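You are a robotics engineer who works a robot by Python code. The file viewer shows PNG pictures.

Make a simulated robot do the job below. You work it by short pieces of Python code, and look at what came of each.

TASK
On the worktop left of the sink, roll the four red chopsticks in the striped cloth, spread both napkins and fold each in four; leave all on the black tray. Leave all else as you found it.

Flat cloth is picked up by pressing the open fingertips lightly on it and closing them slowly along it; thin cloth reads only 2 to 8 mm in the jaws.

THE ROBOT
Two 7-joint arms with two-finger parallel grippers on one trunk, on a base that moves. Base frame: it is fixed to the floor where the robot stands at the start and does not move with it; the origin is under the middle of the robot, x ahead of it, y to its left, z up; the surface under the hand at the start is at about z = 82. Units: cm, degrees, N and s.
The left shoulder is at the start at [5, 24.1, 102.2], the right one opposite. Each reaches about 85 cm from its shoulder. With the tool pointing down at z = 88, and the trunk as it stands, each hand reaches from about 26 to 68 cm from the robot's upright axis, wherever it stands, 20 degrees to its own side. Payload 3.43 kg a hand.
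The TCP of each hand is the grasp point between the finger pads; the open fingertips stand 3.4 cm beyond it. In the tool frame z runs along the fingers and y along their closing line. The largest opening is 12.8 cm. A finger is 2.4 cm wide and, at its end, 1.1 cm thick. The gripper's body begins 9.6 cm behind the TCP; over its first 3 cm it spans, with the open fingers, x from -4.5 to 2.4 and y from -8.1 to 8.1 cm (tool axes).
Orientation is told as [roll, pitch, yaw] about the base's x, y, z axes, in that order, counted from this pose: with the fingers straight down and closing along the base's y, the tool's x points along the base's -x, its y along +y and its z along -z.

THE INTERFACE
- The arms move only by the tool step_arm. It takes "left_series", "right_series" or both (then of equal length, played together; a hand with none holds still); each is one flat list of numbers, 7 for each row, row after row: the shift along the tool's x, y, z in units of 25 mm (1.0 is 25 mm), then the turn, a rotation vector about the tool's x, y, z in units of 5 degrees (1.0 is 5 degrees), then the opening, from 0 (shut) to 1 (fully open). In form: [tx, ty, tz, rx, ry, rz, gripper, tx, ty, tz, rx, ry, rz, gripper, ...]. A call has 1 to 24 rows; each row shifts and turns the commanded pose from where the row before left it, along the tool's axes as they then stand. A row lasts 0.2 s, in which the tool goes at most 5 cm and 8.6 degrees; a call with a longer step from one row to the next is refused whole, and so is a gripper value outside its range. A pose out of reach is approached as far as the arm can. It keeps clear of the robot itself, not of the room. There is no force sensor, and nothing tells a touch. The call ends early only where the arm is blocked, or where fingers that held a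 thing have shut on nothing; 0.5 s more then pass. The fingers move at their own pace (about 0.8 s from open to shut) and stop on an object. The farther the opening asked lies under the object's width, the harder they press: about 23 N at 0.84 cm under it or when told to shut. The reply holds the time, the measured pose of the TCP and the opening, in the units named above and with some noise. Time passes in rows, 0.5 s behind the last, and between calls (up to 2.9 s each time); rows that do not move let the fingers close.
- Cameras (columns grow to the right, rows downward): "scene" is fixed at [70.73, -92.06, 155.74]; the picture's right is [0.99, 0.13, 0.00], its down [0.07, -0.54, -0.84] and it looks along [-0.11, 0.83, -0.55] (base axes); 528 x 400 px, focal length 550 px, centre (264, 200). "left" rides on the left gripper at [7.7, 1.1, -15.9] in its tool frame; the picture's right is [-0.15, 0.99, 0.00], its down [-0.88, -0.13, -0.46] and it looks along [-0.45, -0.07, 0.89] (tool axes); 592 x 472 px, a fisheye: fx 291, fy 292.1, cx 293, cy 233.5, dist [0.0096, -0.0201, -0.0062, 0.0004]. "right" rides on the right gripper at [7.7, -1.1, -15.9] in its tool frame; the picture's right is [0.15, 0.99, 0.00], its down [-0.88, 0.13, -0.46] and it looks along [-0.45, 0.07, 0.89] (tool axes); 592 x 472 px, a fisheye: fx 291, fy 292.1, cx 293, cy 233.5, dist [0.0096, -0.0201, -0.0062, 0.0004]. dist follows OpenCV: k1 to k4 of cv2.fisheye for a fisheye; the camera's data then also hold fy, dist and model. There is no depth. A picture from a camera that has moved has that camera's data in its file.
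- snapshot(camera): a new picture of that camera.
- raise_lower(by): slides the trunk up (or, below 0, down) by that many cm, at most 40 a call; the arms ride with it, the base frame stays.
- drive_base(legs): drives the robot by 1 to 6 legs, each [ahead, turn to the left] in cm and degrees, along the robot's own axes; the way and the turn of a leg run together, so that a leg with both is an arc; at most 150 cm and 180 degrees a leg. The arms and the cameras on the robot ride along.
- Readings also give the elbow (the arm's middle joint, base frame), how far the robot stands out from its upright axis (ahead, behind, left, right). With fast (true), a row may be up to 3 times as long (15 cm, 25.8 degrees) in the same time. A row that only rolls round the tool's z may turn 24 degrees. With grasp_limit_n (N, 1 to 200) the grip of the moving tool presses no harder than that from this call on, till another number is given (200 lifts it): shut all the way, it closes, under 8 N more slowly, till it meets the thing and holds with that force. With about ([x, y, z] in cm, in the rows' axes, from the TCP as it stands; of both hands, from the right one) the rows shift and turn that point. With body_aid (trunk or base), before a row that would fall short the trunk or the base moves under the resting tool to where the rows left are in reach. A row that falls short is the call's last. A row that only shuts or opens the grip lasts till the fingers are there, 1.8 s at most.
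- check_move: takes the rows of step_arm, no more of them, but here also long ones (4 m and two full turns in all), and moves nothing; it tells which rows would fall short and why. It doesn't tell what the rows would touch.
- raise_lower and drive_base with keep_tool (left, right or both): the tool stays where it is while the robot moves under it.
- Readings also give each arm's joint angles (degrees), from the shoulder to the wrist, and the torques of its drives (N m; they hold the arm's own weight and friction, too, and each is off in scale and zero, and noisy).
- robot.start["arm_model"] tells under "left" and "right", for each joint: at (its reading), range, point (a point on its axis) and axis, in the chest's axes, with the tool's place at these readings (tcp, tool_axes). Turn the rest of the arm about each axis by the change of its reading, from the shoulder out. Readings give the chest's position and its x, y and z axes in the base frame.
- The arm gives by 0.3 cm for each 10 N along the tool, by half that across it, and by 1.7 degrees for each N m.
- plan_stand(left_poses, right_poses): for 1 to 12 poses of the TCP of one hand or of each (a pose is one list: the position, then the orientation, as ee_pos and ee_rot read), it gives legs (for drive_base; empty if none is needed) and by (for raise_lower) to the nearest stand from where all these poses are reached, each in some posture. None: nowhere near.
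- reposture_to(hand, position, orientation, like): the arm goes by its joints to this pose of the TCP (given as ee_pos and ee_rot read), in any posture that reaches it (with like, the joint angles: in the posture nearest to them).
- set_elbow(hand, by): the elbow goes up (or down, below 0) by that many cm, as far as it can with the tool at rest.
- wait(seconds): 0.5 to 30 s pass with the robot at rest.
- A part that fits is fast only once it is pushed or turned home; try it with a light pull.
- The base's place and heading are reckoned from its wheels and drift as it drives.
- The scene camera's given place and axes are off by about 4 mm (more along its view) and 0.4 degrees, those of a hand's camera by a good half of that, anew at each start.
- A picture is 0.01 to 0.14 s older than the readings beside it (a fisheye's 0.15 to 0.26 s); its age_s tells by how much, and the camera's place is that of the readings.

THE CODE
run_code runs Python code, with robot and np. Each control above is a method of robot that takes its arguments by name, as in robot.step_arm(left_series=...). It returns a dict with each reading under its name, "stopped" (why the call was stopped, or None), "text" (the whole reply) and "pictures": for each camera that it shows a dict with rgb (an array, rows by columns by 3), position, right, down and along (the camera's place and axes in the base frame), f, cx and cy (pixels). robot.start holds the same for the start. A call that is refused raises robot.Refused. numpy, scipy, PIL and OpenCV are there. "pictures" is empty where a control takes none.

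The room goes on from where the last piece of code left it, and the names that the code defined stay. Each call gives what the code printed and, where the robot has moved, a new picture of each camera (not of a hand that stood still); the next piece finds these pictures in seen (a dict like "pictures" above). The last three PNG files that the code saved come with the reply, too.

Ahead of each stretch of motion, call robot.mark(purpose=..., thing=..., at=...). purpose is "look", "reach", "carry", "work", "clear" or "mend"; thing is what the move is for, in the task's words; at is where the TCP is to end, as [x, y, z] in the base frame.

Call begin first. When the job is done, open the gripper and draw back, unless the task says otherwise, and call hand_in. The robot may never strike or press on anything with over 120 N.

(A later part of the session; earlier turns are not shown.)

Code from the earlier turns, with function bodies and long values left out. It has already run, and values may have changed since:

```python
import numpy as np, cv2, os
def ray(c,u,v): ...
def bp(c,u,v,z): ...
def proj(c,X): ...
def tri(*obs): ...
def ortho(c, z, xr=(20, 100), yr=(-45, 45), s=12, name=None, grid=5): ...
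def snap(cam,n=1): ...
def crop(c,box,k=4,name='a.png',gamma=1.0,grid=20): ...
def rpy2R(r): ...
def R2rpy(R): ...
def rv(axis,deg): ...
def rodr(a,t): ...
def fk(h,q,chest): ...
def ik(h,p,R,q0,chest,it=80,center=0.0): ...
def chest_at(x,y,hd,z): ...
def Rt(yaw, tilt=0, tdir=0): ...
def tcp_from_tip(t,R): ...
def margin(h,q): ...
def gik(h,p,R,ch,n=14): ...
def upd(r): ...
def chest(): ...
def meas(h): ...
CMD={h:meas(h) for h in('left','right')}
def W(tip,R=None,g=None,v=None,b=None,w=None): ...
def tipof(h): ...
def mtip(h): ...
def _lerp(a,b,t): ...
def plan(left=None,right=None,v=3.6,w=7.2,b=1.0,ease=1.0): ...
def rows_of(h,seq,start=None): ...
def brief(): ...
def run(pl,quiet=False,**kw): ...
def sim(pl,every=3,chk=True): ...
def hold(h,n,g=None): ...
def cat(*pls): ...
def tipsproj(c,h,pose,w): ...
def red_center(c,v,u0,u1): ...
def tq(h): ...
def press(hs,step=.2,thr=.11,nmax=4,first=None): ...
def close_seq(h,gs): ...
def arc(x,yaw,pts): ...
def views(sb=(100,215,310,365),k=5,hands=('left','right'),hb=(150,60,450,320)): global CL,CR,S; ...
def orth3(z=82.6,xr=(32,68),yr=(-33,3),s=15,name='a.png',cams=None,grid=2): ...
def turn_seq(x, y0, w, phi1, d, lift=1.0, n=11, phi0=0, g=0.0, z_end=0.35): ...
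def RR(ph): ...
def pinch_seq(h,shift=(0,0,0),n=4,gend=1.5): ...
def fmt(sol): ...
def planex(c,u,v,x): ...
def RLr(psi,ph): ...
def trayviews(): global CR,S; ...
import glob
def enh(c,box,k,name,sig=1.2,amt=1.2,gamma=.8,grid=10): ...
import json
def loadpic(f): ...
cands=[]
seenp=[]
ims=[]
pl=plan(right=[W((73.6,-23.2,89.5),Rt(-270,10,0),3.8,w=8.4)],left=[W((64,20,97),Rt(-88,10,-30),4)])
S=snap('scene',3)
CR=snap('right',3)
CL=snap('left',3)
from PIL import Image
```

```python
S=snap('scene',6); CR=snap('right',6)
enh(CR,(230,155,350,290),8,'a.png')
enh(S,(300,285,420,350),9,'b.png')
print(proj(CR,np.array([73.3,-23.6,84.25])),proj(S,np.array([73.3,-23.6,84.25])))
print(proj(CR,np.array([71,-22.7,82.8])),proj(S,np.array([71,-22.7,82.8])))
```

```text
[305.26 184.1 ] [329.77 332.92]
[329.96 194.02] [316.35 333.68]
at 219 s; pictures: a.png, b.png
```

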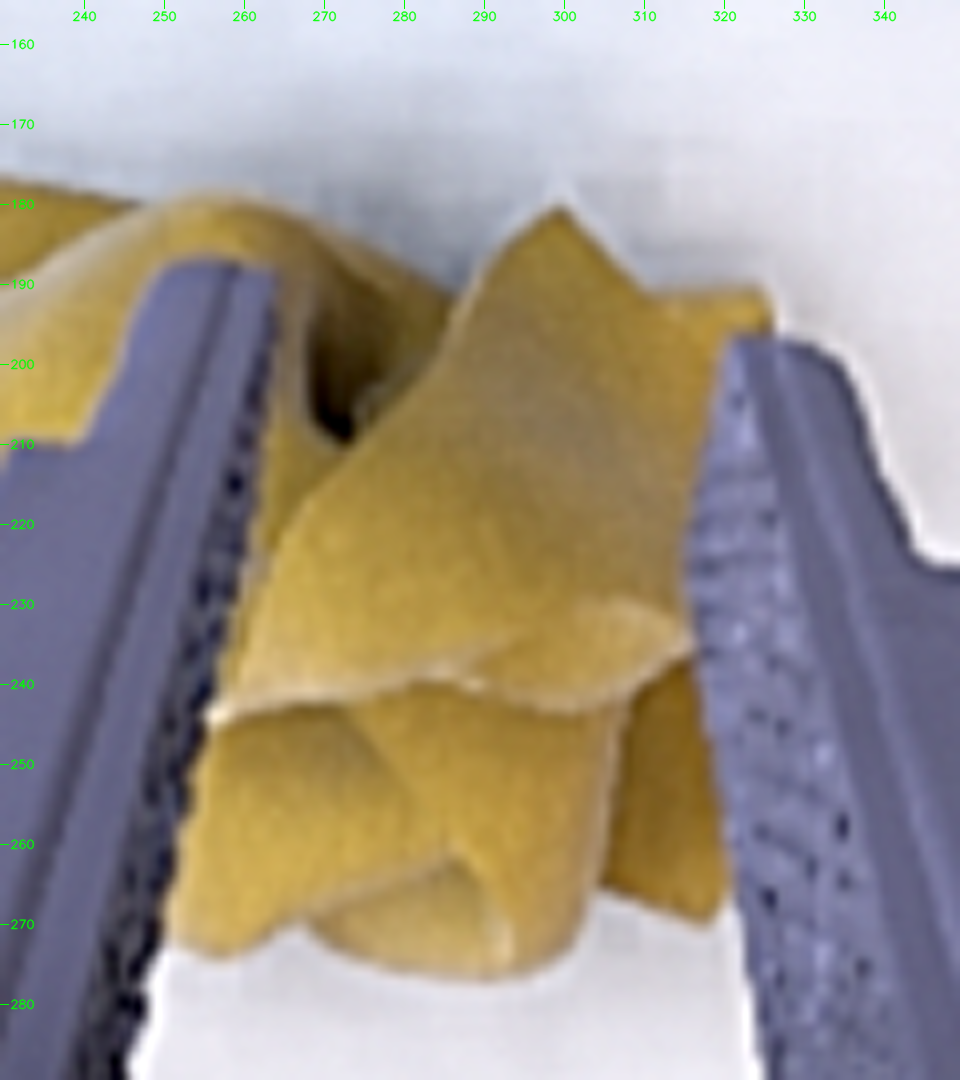

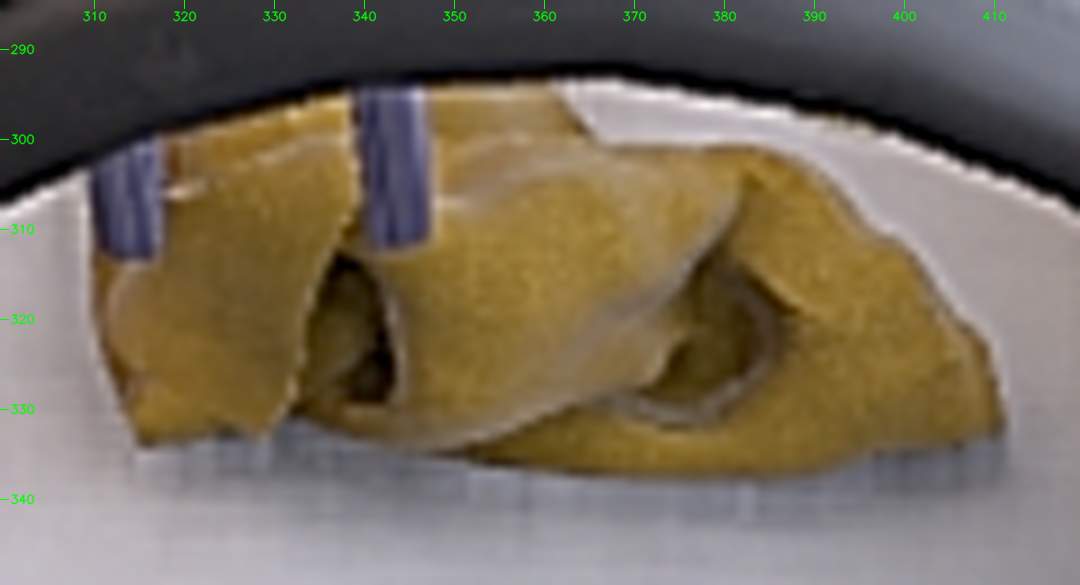

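```python
print(tri((CR,299.3,180),(S,329,333)))
print(tri((CR,325,191),(S,315.5,334)))
print(tri((CR,262,225),(S,338,308)))
print(tri((CR,275,210),(S,336,313)))
for z in(83,84,85,86): print(z,bp(CR,299.3,180,z),bp(CR,290,205,z))
# finger outlines at target
R=CMD['right'][1]
def fingers(tip,R,g):
    out=[]
    for s in(-1,1):
        out.append(np.array([tip+R@np.array([a,s*(g/2+b),0]) for a,b in((-1.2,0),(1.2,0),(1.2,1.1),(-1.2,1.1))]))
    return out
im=enh(CR,(230,155,350,290),8,None)
for tip,col in(((73.4,-22.9,83.5),(255,0,0)),(mtip('right'),(0,255,255))):
    for f in fingers(np.array(tip),R,3.8):
        uv=(proj(CR,f)-[230,155]+.5)*8
        cv2.polylines(im,[uv.astype(np.int32)],True,col,1)
Image.fromarray(im).save('a.png')
```

```text
(array([ 73.48, -24.08,  84.8 ]), [np.float64(0.33481895536999), np.float64(0.3348189553699432)])
(array([ 71.18, -22.96,  82.98]), [np.float64(0.3250462661364112), np.float64(0.3250462661363983)])
(array([ 75.04, -21.27,  88.53]), [np.float64(0.7249269167583355), np.float64(0.724926916758337)])
(array([ 74.5 , -22.41,  88.16]), [np.float64(0.43954384297196947), np.float64(0.4395438429719678)])
83 [ 74.02 -23.5   83.  ] [ 74.51 -20.89  83.  ]
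84 [ 73.91 -23.79  84.  ] [ 74.38 -21.28  84.  ]
85 [ 73.79 -24.08  85.  ] [ 74.25 -21.68  85.  ]
86 [ 73.68 -24.37  86.  ] [ 74.12 -22.07  86.  ]
at 219 s; pictures: a.png
```

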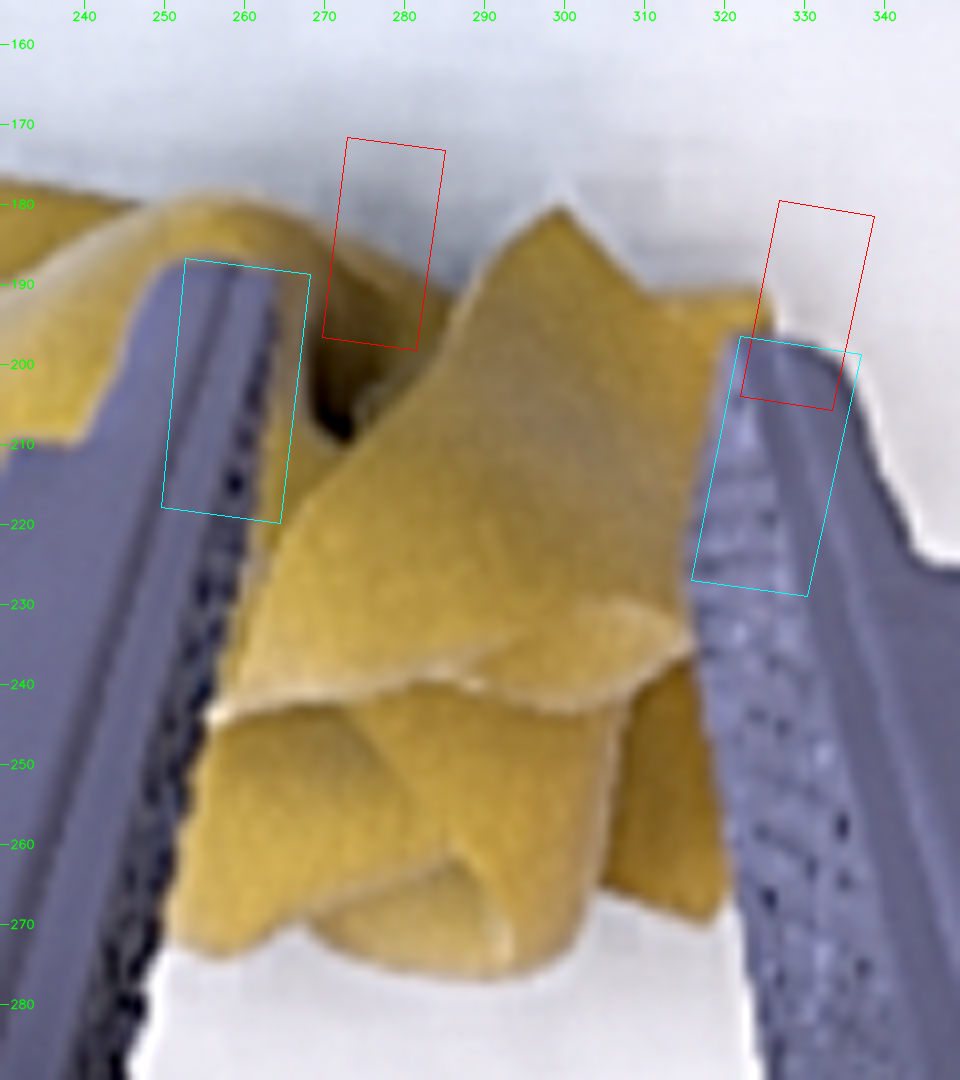

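```python
robot.mark(purpose='reach',thing='yellow napkin',at=list(tcp_from_tip(np.array([73.9,-23.3,83.5]),CMD['right'][1])))
pl=plan(right=[W((73.9,-23.9,86.0),v=2.2),W((73.9,-23.3,83.5),v=1.5)])
pl=cat(pl,{h:pl[h][-1:] for h in pl})
run(pl)
S=snap('scene',4); CR=snap('right',4)
enh(CR,(230,155,350,290),8,'a.png')
enh(S,(300,285,420,350),9,'b.png')
```

```text
left tip [63.96 20.32 96.67] err [-0.04  0.32 -0.33] rot [8.2, -5.7, -88.3] w 4.05 q [114.6, 46.7, -102.6, 86.1, 104.3, -86.9, -43.9] elb [37.3, 42.2, 119.2]
right tip [ 73.66 -23.37  83.6 ] err [-0.24 -0.07  0.1 ] rot [-10.1, 0.0, 90.1] w 3.76 q [87.0, 11.1, -80.5, 37.4, -102.4, 83.6, 110.3] elb [40.1, -31.9, 108.9]
t 220.8 chest [7.25, -0.42, 110.16]
at 221 s; pictures: scene, right, a.png, b.png
```

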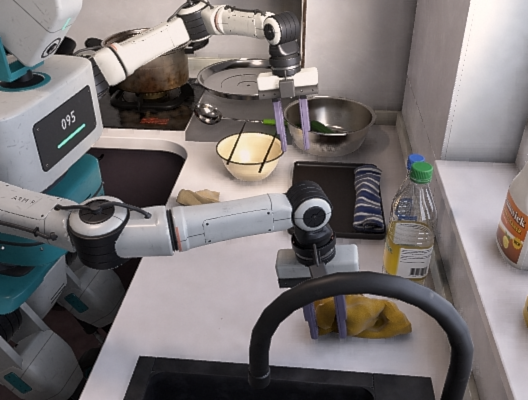

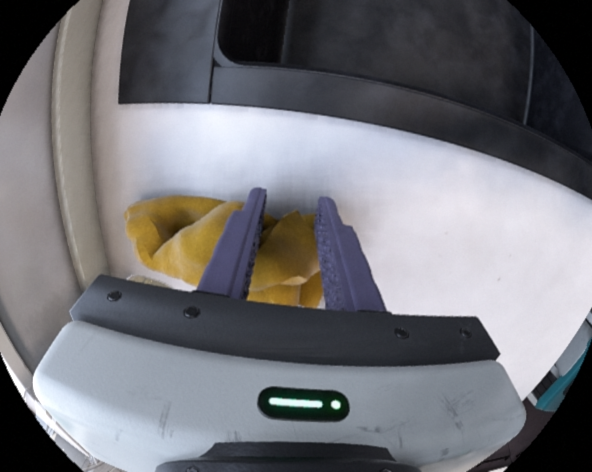

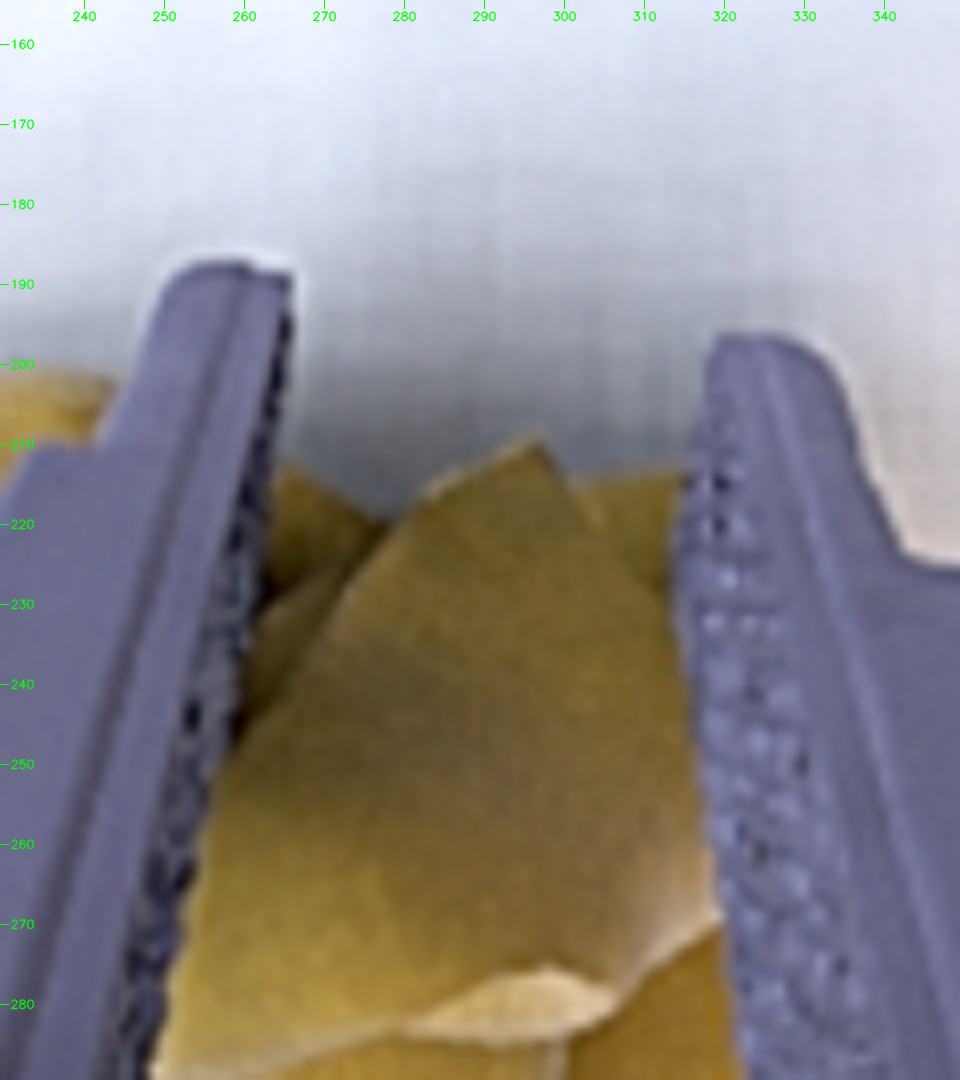

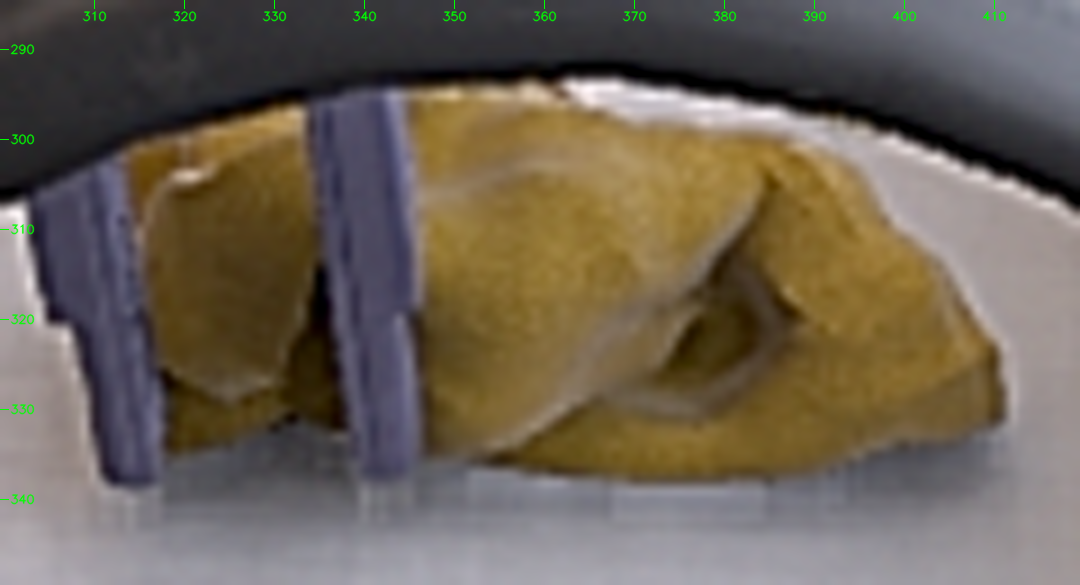

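```python
print(tri((CR,297,209),(S,326,329)))
for z in(83,84,85,86): print(z,bp(CR,297,209,z),bp(CR,272,230,z),bp(CR,313,228,z))
print(tri((CR,297,278),(S,321,304)))
for f in fingers(mtip('right'),R,3.76): print(f.round(1), proj(S,f).round(1), proj(CR,f).round(1))
```

```text
(array([ 72.83, -24.4 ,  86.02]), [np.float64(0.2677189642635521), np.float64(0.26771896426354497)])
83 [ 73.41 -23.14  83.  ] [ 75.06 -21.01  83.  ] [ 71.99 -21.9   83.  ]
84 [ 73.31 -23.54  84.  ] [ 74.87 -21.52  84.  ] [ 71.96 -22.37  84.  ]
85 [ 73.21 -23.94  85.  ] [ 74.69 -22.03  85.  ] [ 71.93 -22.83  85.  ]
86 [ 73.1  -24.34  86.  ] [ 74.5  -22.54  86.  ] [ 71.9 -23.3  86. ]
(array([ 71.79, -21.32,  88.79]), [np.float64(0.3641867573607665), np.float64(0.3641867573608151)])
[[ 75.5 -22.2  83.9]
 [ 75.5 -24.6  83.9]
 [ 76.6 -24.6  84.1]
 [ 76.6 -22.2  84.1]] [[342.5 329.4]
 [342.3 339.6]
 [348.8 339.5]
 [348.8 329.2]] [[264.8 219.9]
 [268.6 188.8]
 [253.  186.7]
 [250.  217.9]]
[[ 71.8 -22.2  83.3]
 [ 71.8 -24.6  83.3]
 [ 70.7 -24.6  83.1]
 [ 70.7 -22.2  83.1]] [[321.2 330. ]
 [320.6 340.2]
 [314.3 340.3]
 [315.  330.2]] [[315.6 226.8]
 [321.7 196.4]
 [336.9 198.7]
 [330.2 228.9]]
at 221 s; pictures: none, as the robot has not moved
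```

```python
robot.mark(purpose='reach',thing='yellow napkin',at=list(tcp_from_tip(np.array([73.6,-23.4,84.0]),CMD['right'][1])))
run({'right':pinch_seq('right',shift=(-.3,-.1,.5),n=3)},grasp_limit_n=15)
S=snap('scene',4); CR=snap('right',4)
enh(CR,(230,155,350,290),8,'a.png')
enh(S,(300,285,420,350),9,'b.png')
```

```text
left tip [63.96 20.32 96.67] err [-0.04  0.32 -0.33] rot [8.2, -5.7, -88.3] w 4.05 q [114.6, 46.7, -102.6, 86.1, 104.3, -86.9, -43.9] elb [37.3, 42.2, 119.2]
right tip [ 73.42 -23.46  84.04] err [-0.18 -0.06  0.04] rot [-10.2, 0.0, 90.2] w 0.19 q [87.3, 12.1, -80.5, 39.4, -102.3, 84.1, 111.1] elb [40.0, -32.4, 109.0]
t 222.3 chest [7.25, -0.42, 110.16]
at 223 s; pictures: scene, right, a.png, b.png
```

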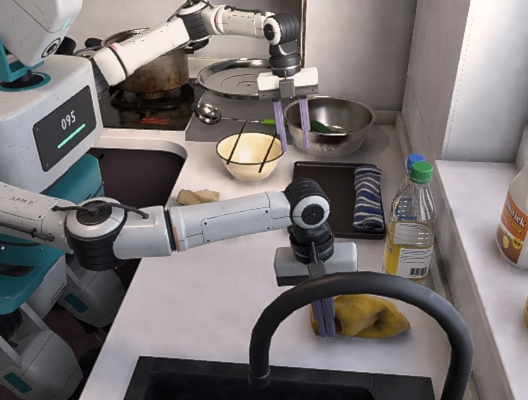

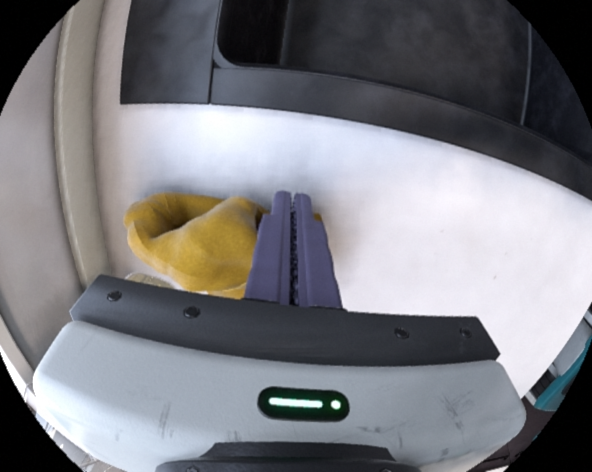

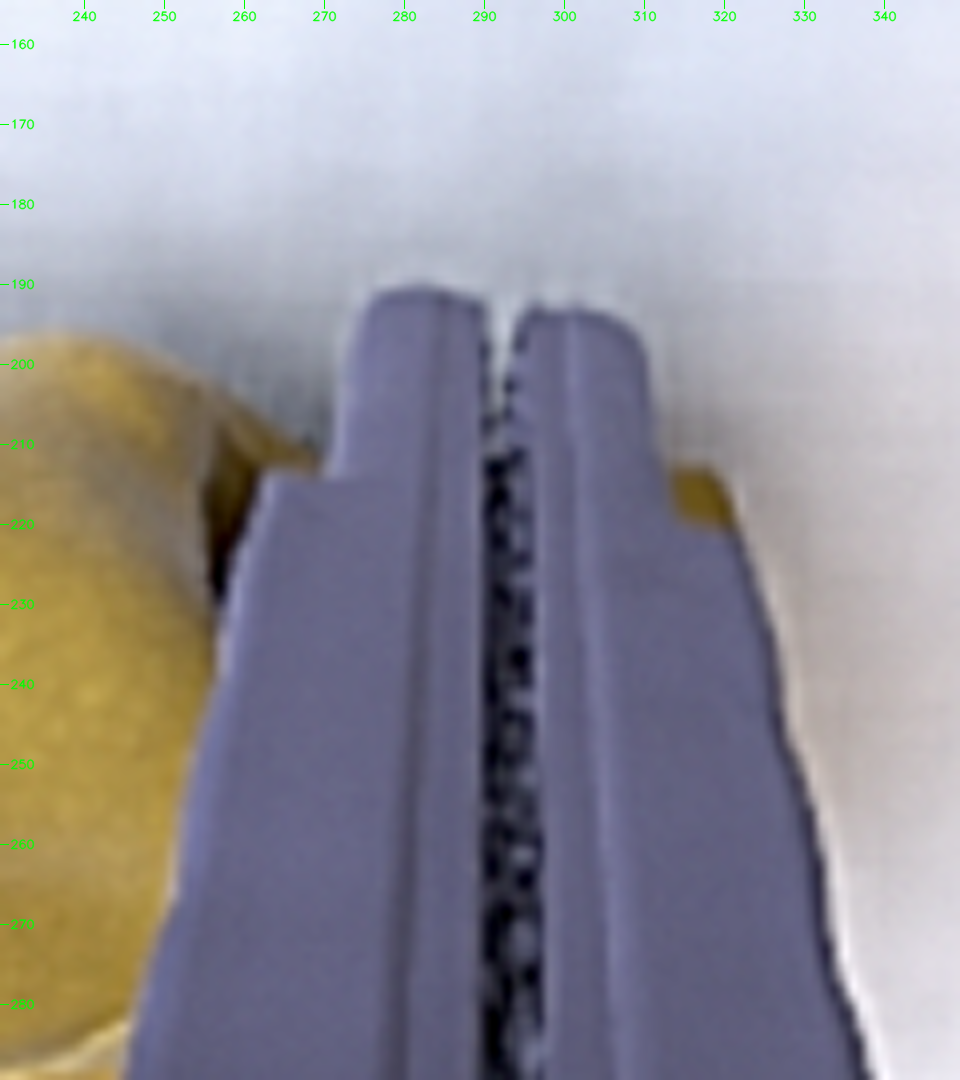

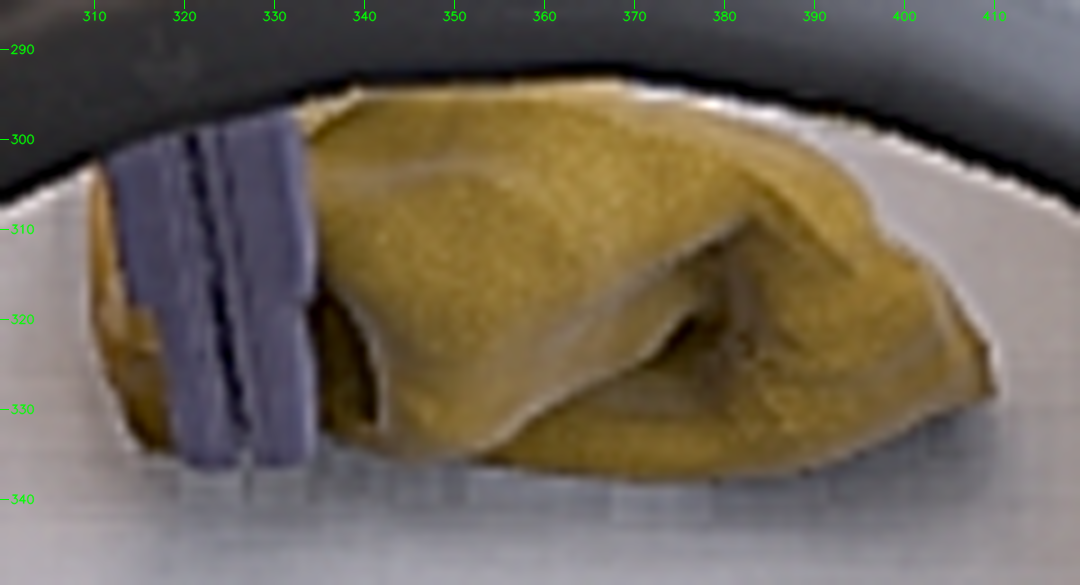

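```python
pl=plan(right=[W((70,-22,97),Rt(-270,22,0)),W((62,-16,112),Rt(-270,45,10)),W((58,-12,122),Rt(-262,60,15))],
        left=[W((62,20,98),Rt(-88,15,-50)),W((59,17,99),Rt(-90,30,-70)),W((57,13,99),Rt(-90,45,-80),g=6)])
sim(pl,2)
```

```text
left 1 [63.2 20.  97.4] [112.  49. -97.  89. 103. -88. -43.] 0.0 elb [ 37.  43. 118.] wr [ 59.  24. 124.]
left 3 [62.1 19.9 97.9] [110.  53. -93.  92. 104. -88. -42.] 0.0 elb [ 36.  45. 117.] wr [ 58.  25. 124.]
left 5 [61.  19.  98.3] [107.  57. -89.  95. 106. -86. -43.] 0.0 elb [ 35.  46. 116.] wr [ 56.  27. 124.]
left 7 [59.8 17.8 98.7] [103.  61. -84.  98. 109. -82. -44.] 0.0 elb [ 33.  47. 114.] wr [ 55.  29. 123.]
left 9 [58.6 16.1 99. ] [ 98.  64. -80. 101. 113. -77. -46.] 0.0 elb [ 32.  49. 113.] wr [ 54.  30. 122.]
left 11 [57.3 13.6 99. ] [ 91.  67. -75. 103. 119. -71. -49.] 0.0 elb [ 31.  49. 111.] wr [ 54.  32. 119.]
left 12 [57. 13. 99.] [ 88.  68. -73. 104. 121. -69. -50.] 0.0 elb [ 31.  50. 110.] wr [ 54.  32. 118.]
left 13 rows; min margin 27 max err 0.0
right 1 [ 72.2 -22.8  89.2] [  92.   20.  -84.   56. -100.   84.  121.] 0.0 elb [ 39. -36. 112.] wr [ 65. -23. 115.]
right 3 [ 70.2 -22.   96. ] [100.  27. -85.  72. -98.  85. 130.] 0.0 elb [ 37. -40. 115.] wr [ 60. -22. 121.]
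right 5 [ 67.3 -19.9 102.1] [106.  33. -85.  88. -98.  83. 140.] 0.0 elb [ 34. -43. 118.] wr [ 54. -21. 126.]
right 7 [ 64.1 -17.6 108.1] [112.  37. -83. 100. -99.  82. 149.] 0.0 elb [ 32. -44. 120.] wr [ 47. -20. 129.]
right 9 [ 61.1 -15.1 114.2] [ 117.   39.  -79.  109. -101.   81.  155.] 0.0 elb [ 30. -45. 122.] wr [ 41. -19. 132.]
right 11 [ 58.6 -12.6 120.4] [ 120.   39.  -74.  113. -103.   81.  156.] 0.0 elb [ 29. -45. 123.] wr [ 37. -18. 135.]
right 12 [ 58. -12. 122.] [ 121.   39.  -73.  114. -104.   81.  156.] 0.0 elb [ 29. -45. 124.] wr [ 35. -18. 135.]
right 13 rows; min margin 16 max err 0.0
every row is in reach
at 223 s; pictures: scene
```

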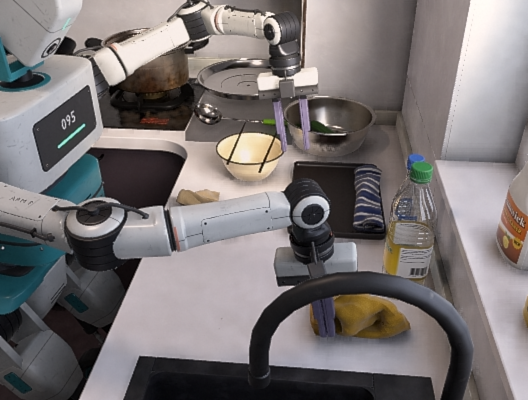

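```python
Rr=Rt(-258,60,15)
robot.mark(purpose='work',thing='yellow napkin',at=list(tcp_from_tip(np.array([58,-12,122.]),Rr)))
pl=plan(right=[W((70,-22,97),Rt(-268,22,0)),W((62,-16,112),Rt(-263,45,10)),W((58,-12,122),Rr)],
        left=[W((62,19,98),Rt(-88,15,-50)),W((59,15,99),Rt(-90,30,-70)),W((57,10,99),Rt(-90,45,-80),g=6)],v=3.2)
pl=cat(pl,{h:pl[h][-1:]*2 for h in pl})
run(pl)
S=snap('scene',4); CR=snap('right',4); CL=snap('left',4)
enh(S,(150,60,350,330),4,'a.png',grid=20)
enh(CL,(150,60,450,320),3,'b.png',grid=20)
```

```text
left tip [56.99 10.38 98.74] err [-0.01  0.38 -0.26] rot [10.2, -44.6, -94.4] w 6.04 q [103.4, 65.8, -92.8, 105.0, 125.6, -60.9, -50.5] elb [31.4, 49.0, 113.4]
right tip [ 57.75 -12.07 122.04] err [-0.25 -0.07  0.04] rot [-60.0, -2.6, 103.8] w 0.17 q [111.9, 36.5, -61.3, 114.2, -107.9, 88.7, 150.0] elb [31.8, -44.2, 120.6]
t 226.5 chest [7.25, -0.42, 110.08]
at 231 s; pictures: scene, right, left, a.png, b.png
```

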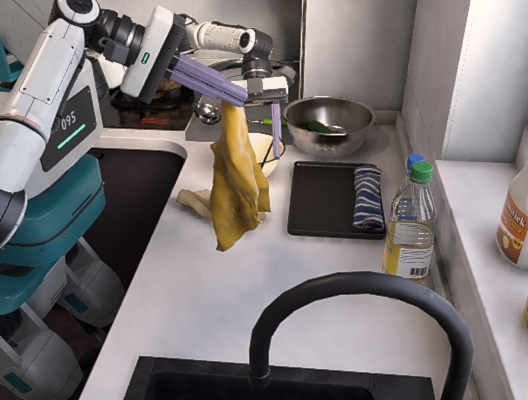

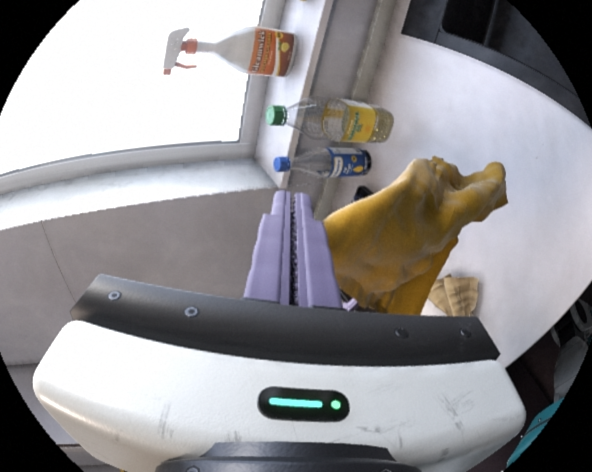

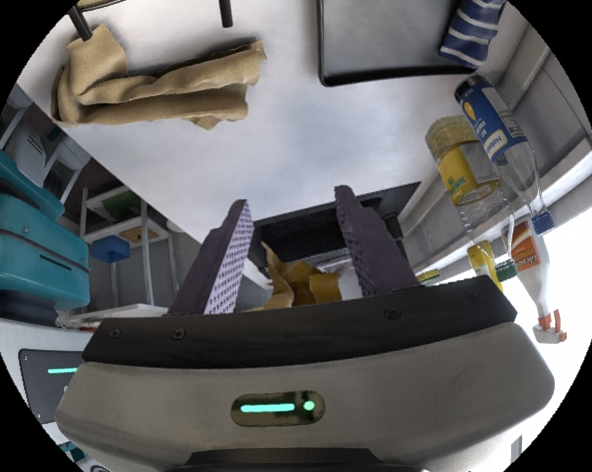

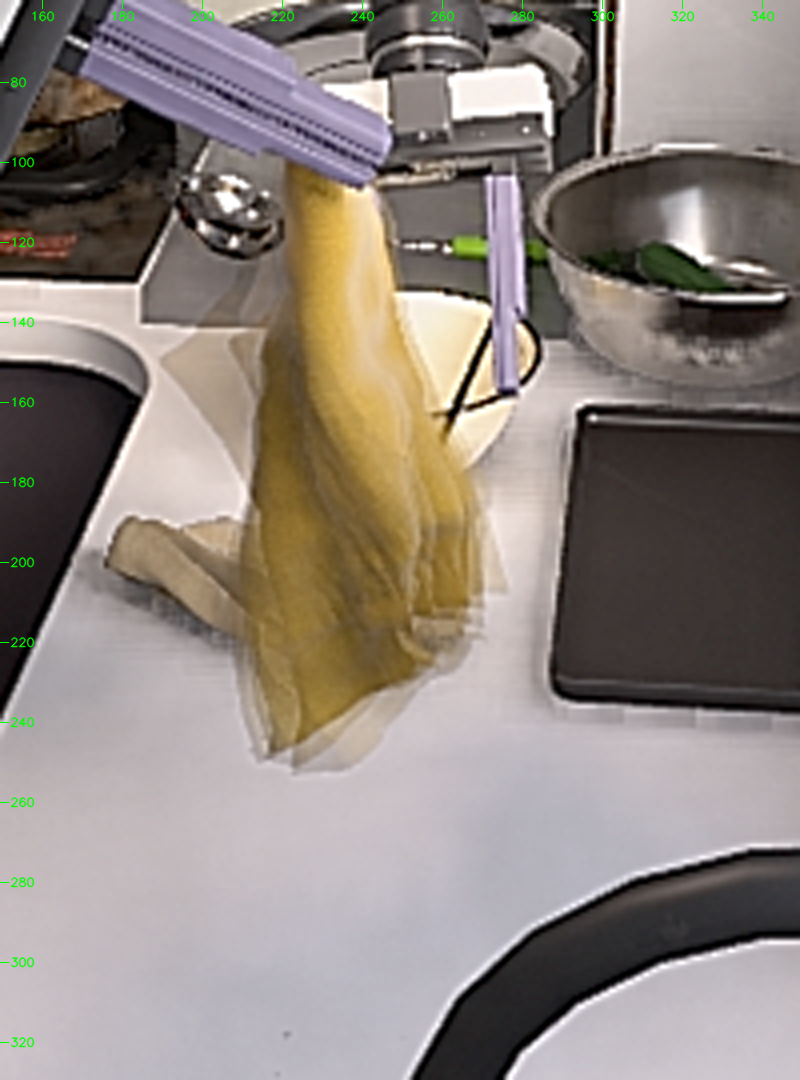

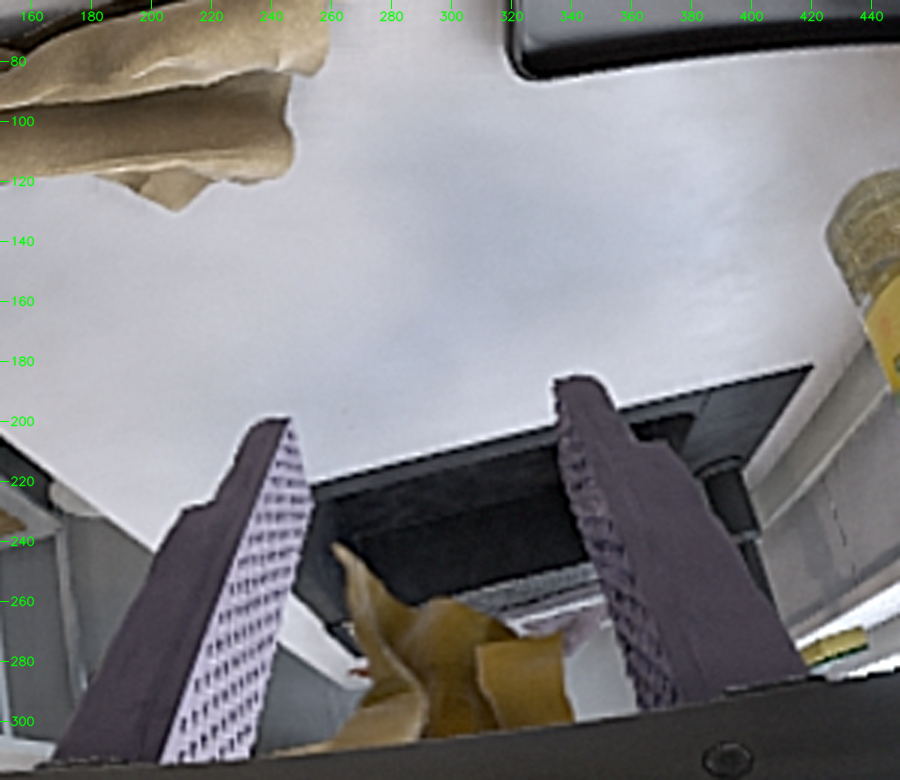

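```python
ims=[]
for i in range(3):
    S=snap('scene',1); ims.append(enh(S,(170,90,300,270),4,None,grid=20))
Image.fromarray(np.hstack(ims)).save('a.png')
CR=snap('right',1); CL=snap('left',1)
enh(CL,(200,200,400,320),5,'b.png',grid=20)
enh(CR,(300,120,540,330),4,'c.png',grid=20)
```

```text
at 231 s; pictures: a.png, b.png, c.png
```

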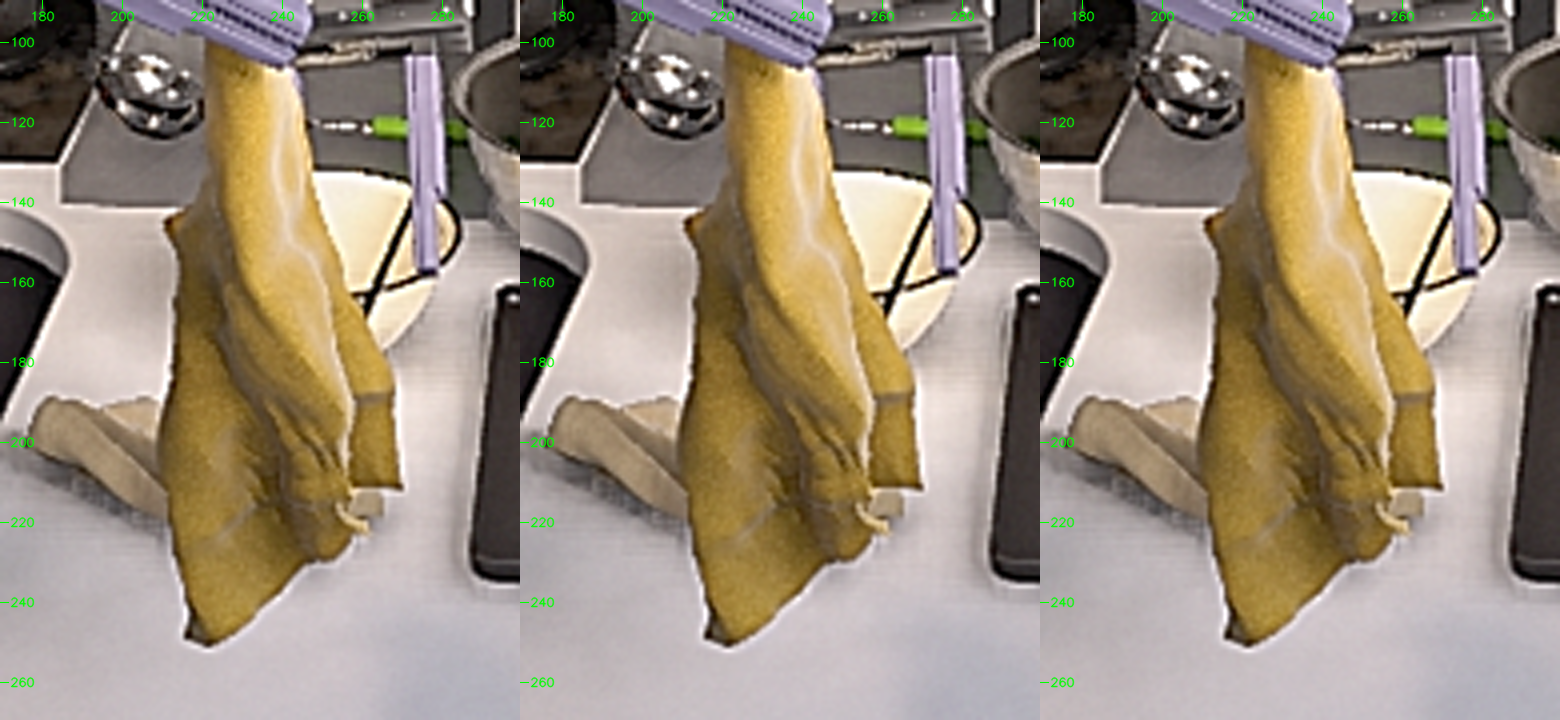

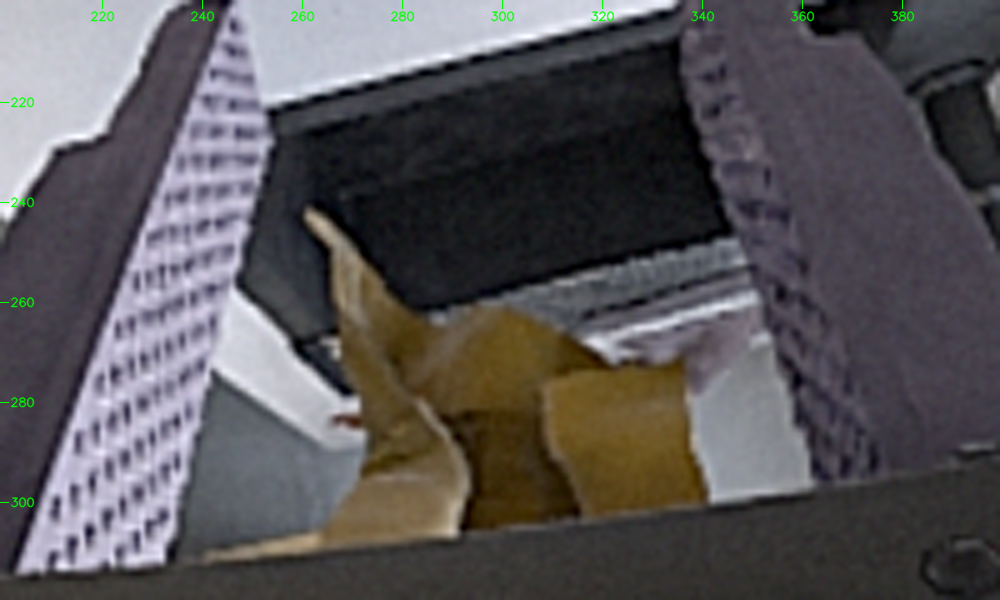

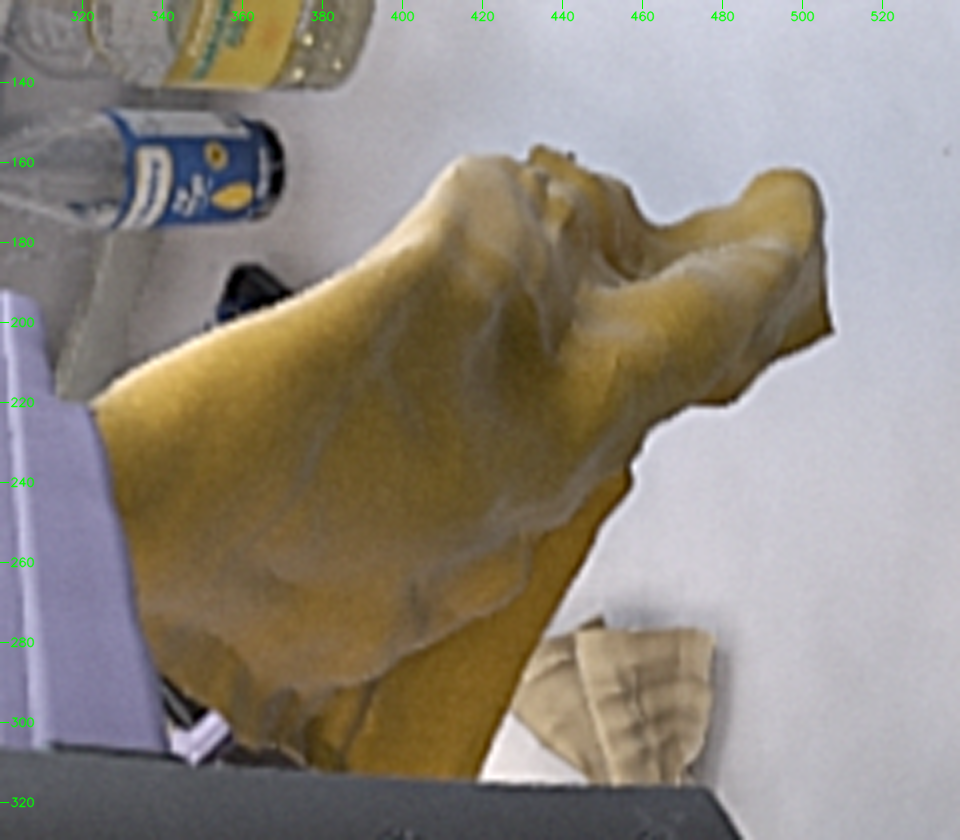

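```python
S=snap('scene',6); CR=snap('right',4); CL=snap('left',6)
print('bottom',tri((S,216,249),(CL,260.5,241),(CR,507,203)))
print('right',tri((S,270,211),(CL,336.5,273)))
print('curl',tri((S,262,222),(CL,322,272)), tri((S,262,222),(CR,432,157)))
print('low',tri((S,252,229),(CL,298,261)))
for y in(-8,-4,0,4):
    o,d=S['position'],ray(S,211,145); d=d[1] if isinstance(d,tuple) else d
    P=np.array(o)+d*(y-o[1])/d[1]; print(P.round(1),proj(CL,P).round(),proj(CR,P).round())
for y in(-10,-8,-4,0,4):
    o,d=S['position'],ray(S,250,211); d=d[1] if isinstance(d,tuple) else d
    P=np.array(o)+d*(y-o[1])/d[1]; print(P.round(1),proj(CL,P).round(),proj(CR,P).round())
enh(S,(190,90,290,260),7,'a.png',grid=10)
enh(CL,(220,225,360,320),8,'b.png',grid=10,gamma=.6)
```

```text
bottom (array([ 51.86, -13.65,  92.78]), [np.float64(0.3460446377388296), np.float64(0.22146750167507148), np.float64(0.5122773602397451)])
right (array([ 61.4 , -11.48, 100.68]), [np.float64(0.1421224897491234), np.float64(0.14212248974912586)])
curl (array([ 59.92, -13.61,  99.65]), [np.float64(0.17346979018595446), np.float64(0.17346979018595413)]) (array([ 60.79, -14.83, 101.13]), [np.float64(0.6921597126597016), np.float64(0.6921597126597155)])
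low (array([ 57.38, -12.55,  97.26]), [np.float64(0.751841416974239), np.float64(0.7518414169742355)])
[ 50.4  -8.  111.3] [274. 368.] [423. 283.]
[ 49.4  -4.  109.2] [257. 357.] [421. 309.]
[ 48.4   0.  107.1] [236. 343.] [419. 329.]
[ 47.4   4.  105. ] [211. 324.] [417. 345.]
[ 57.4 -10.   99.3] [306. 269.] [447. 205.]
[57.1 -8.  98. ] [301. 257.] [446. 218.]
[56.4 -4.  95.2] [289. 229.] [445. 240.]
[55.8  0.  92.5] [276. 196.] [444. 258.]
[55.1  4.  89.7] [260. 158.] [442. 274.]
at 231 s; pictures: a.png, b.png
```

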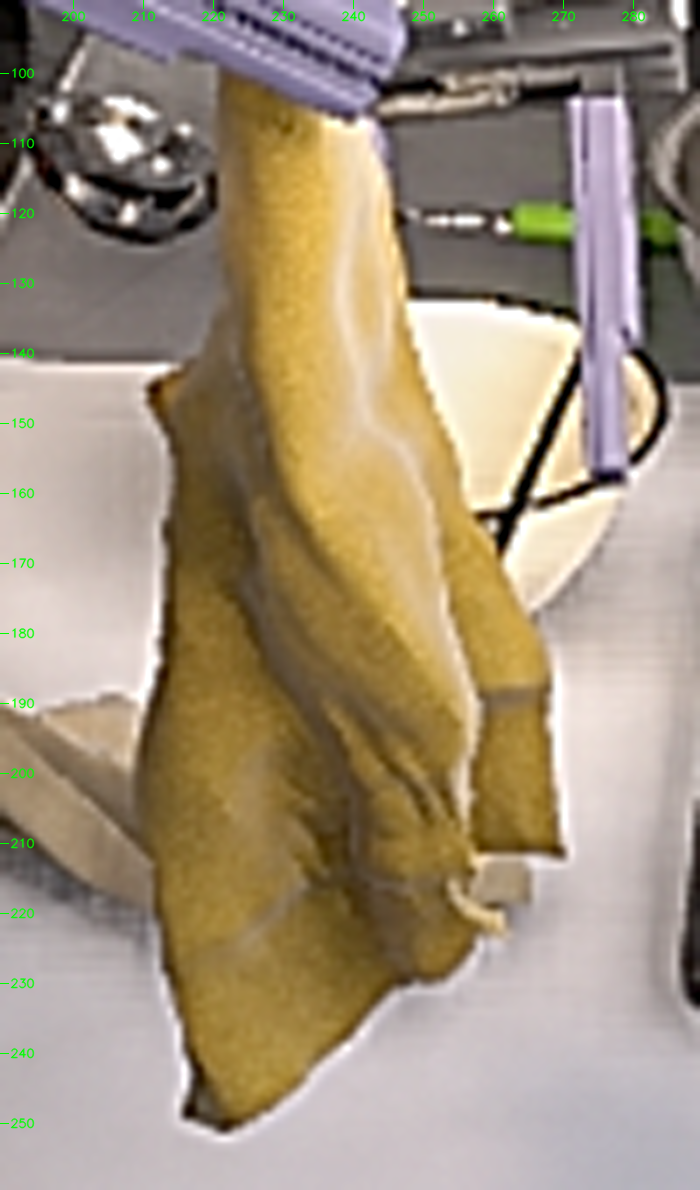

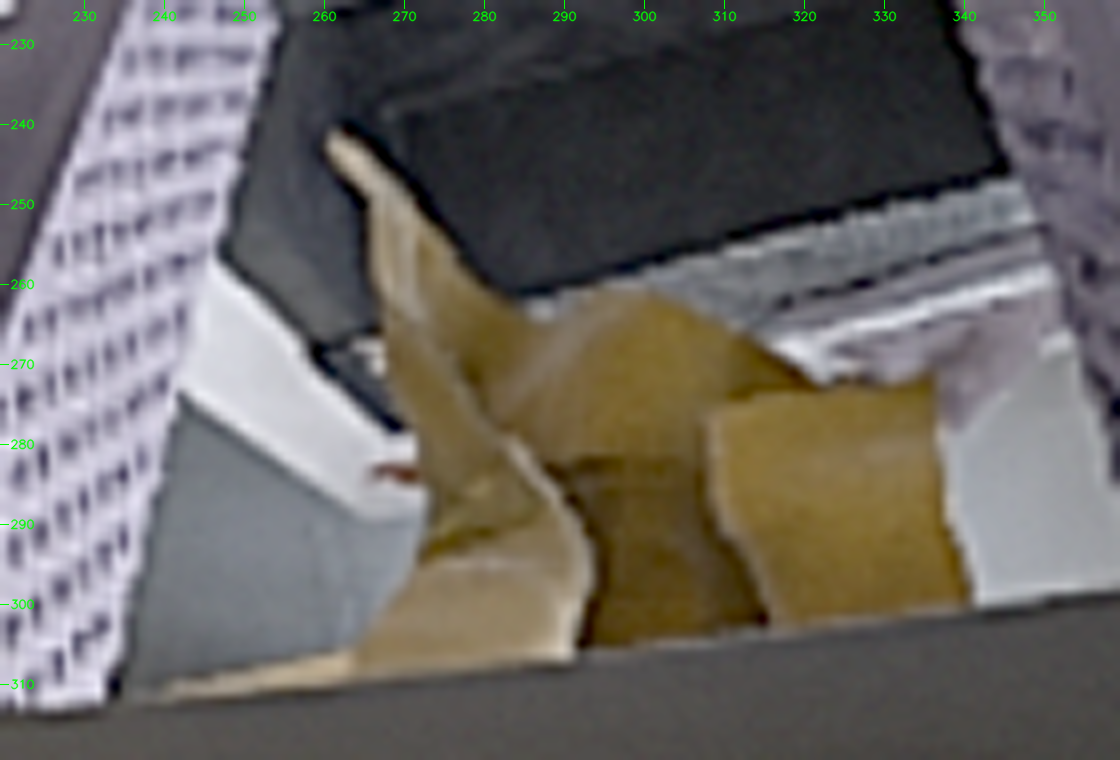

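```python
Rl=Rt(-70,55,-68)
pl=plan(left=[W((45.5,10,107),Rl,g=5)])
sim(pl,2,chk=False)
robot.mark(purpose='reach',thing='yellow napkin',at=list(tcp_from_tip(np.array([45.5,10,107.]),Rl)))
pl=cat(pl,{h:pl[h][-1:] for h in pl})
run(pl)
S=snap('scene',3); CL=snap('left',3)
enh(S,(160,70,290,260),5,'a.png',grid=10)
enh(CL,(180,120,400,320),5,'b.png',grid=10,gamma=.7)
```

```text
left 1 [ 52.7  10.  102. ] [102.  74. -85. 118. 122. -59. -35.] 0.0 elb [ 28.  51. 112.] wr [ 48.  30. 120.]
left 3 [ 46.9  10.  106. ] [104.  84. -77. 132. 122. -56. -17.] 0.0 elb [ 22.  53. 112.] wr [ 39.  30. 122.]
left 4 [ 45.5  10.  107. ] [104.  87. -74. 135. 122. -56. -13.] 0.0 elb [ 21.  53. 112.] wr [ 37.  31. 122.]
left 5 rows; min margin 9 max err 0.0
left tip [ 45.53  10.37 106.73] err [ 0.03  0.37 -0.27] rot [3.0, -55.4, -71.6] w 5.13 q [112.4, 87.9, -83.4, 135.6, 123.0, -54.7, -14.6] elb [20.4, 53.6, 111.5]
right tip [ 57.75 -12.1  122.04] err [-0.25 -0.1   0.04] rot [-59.9, -2.6, 103.3] w 0.17 q [112.1, 36.2, -61.5, 114.1, -108.0, 89.1, 150.5] elb [31.9, -44.1, 120.7]
t 232.6 chest [7.26, -0.42, 110.08]
at 233 s; pictures: scene, left, a.png, b.png
```

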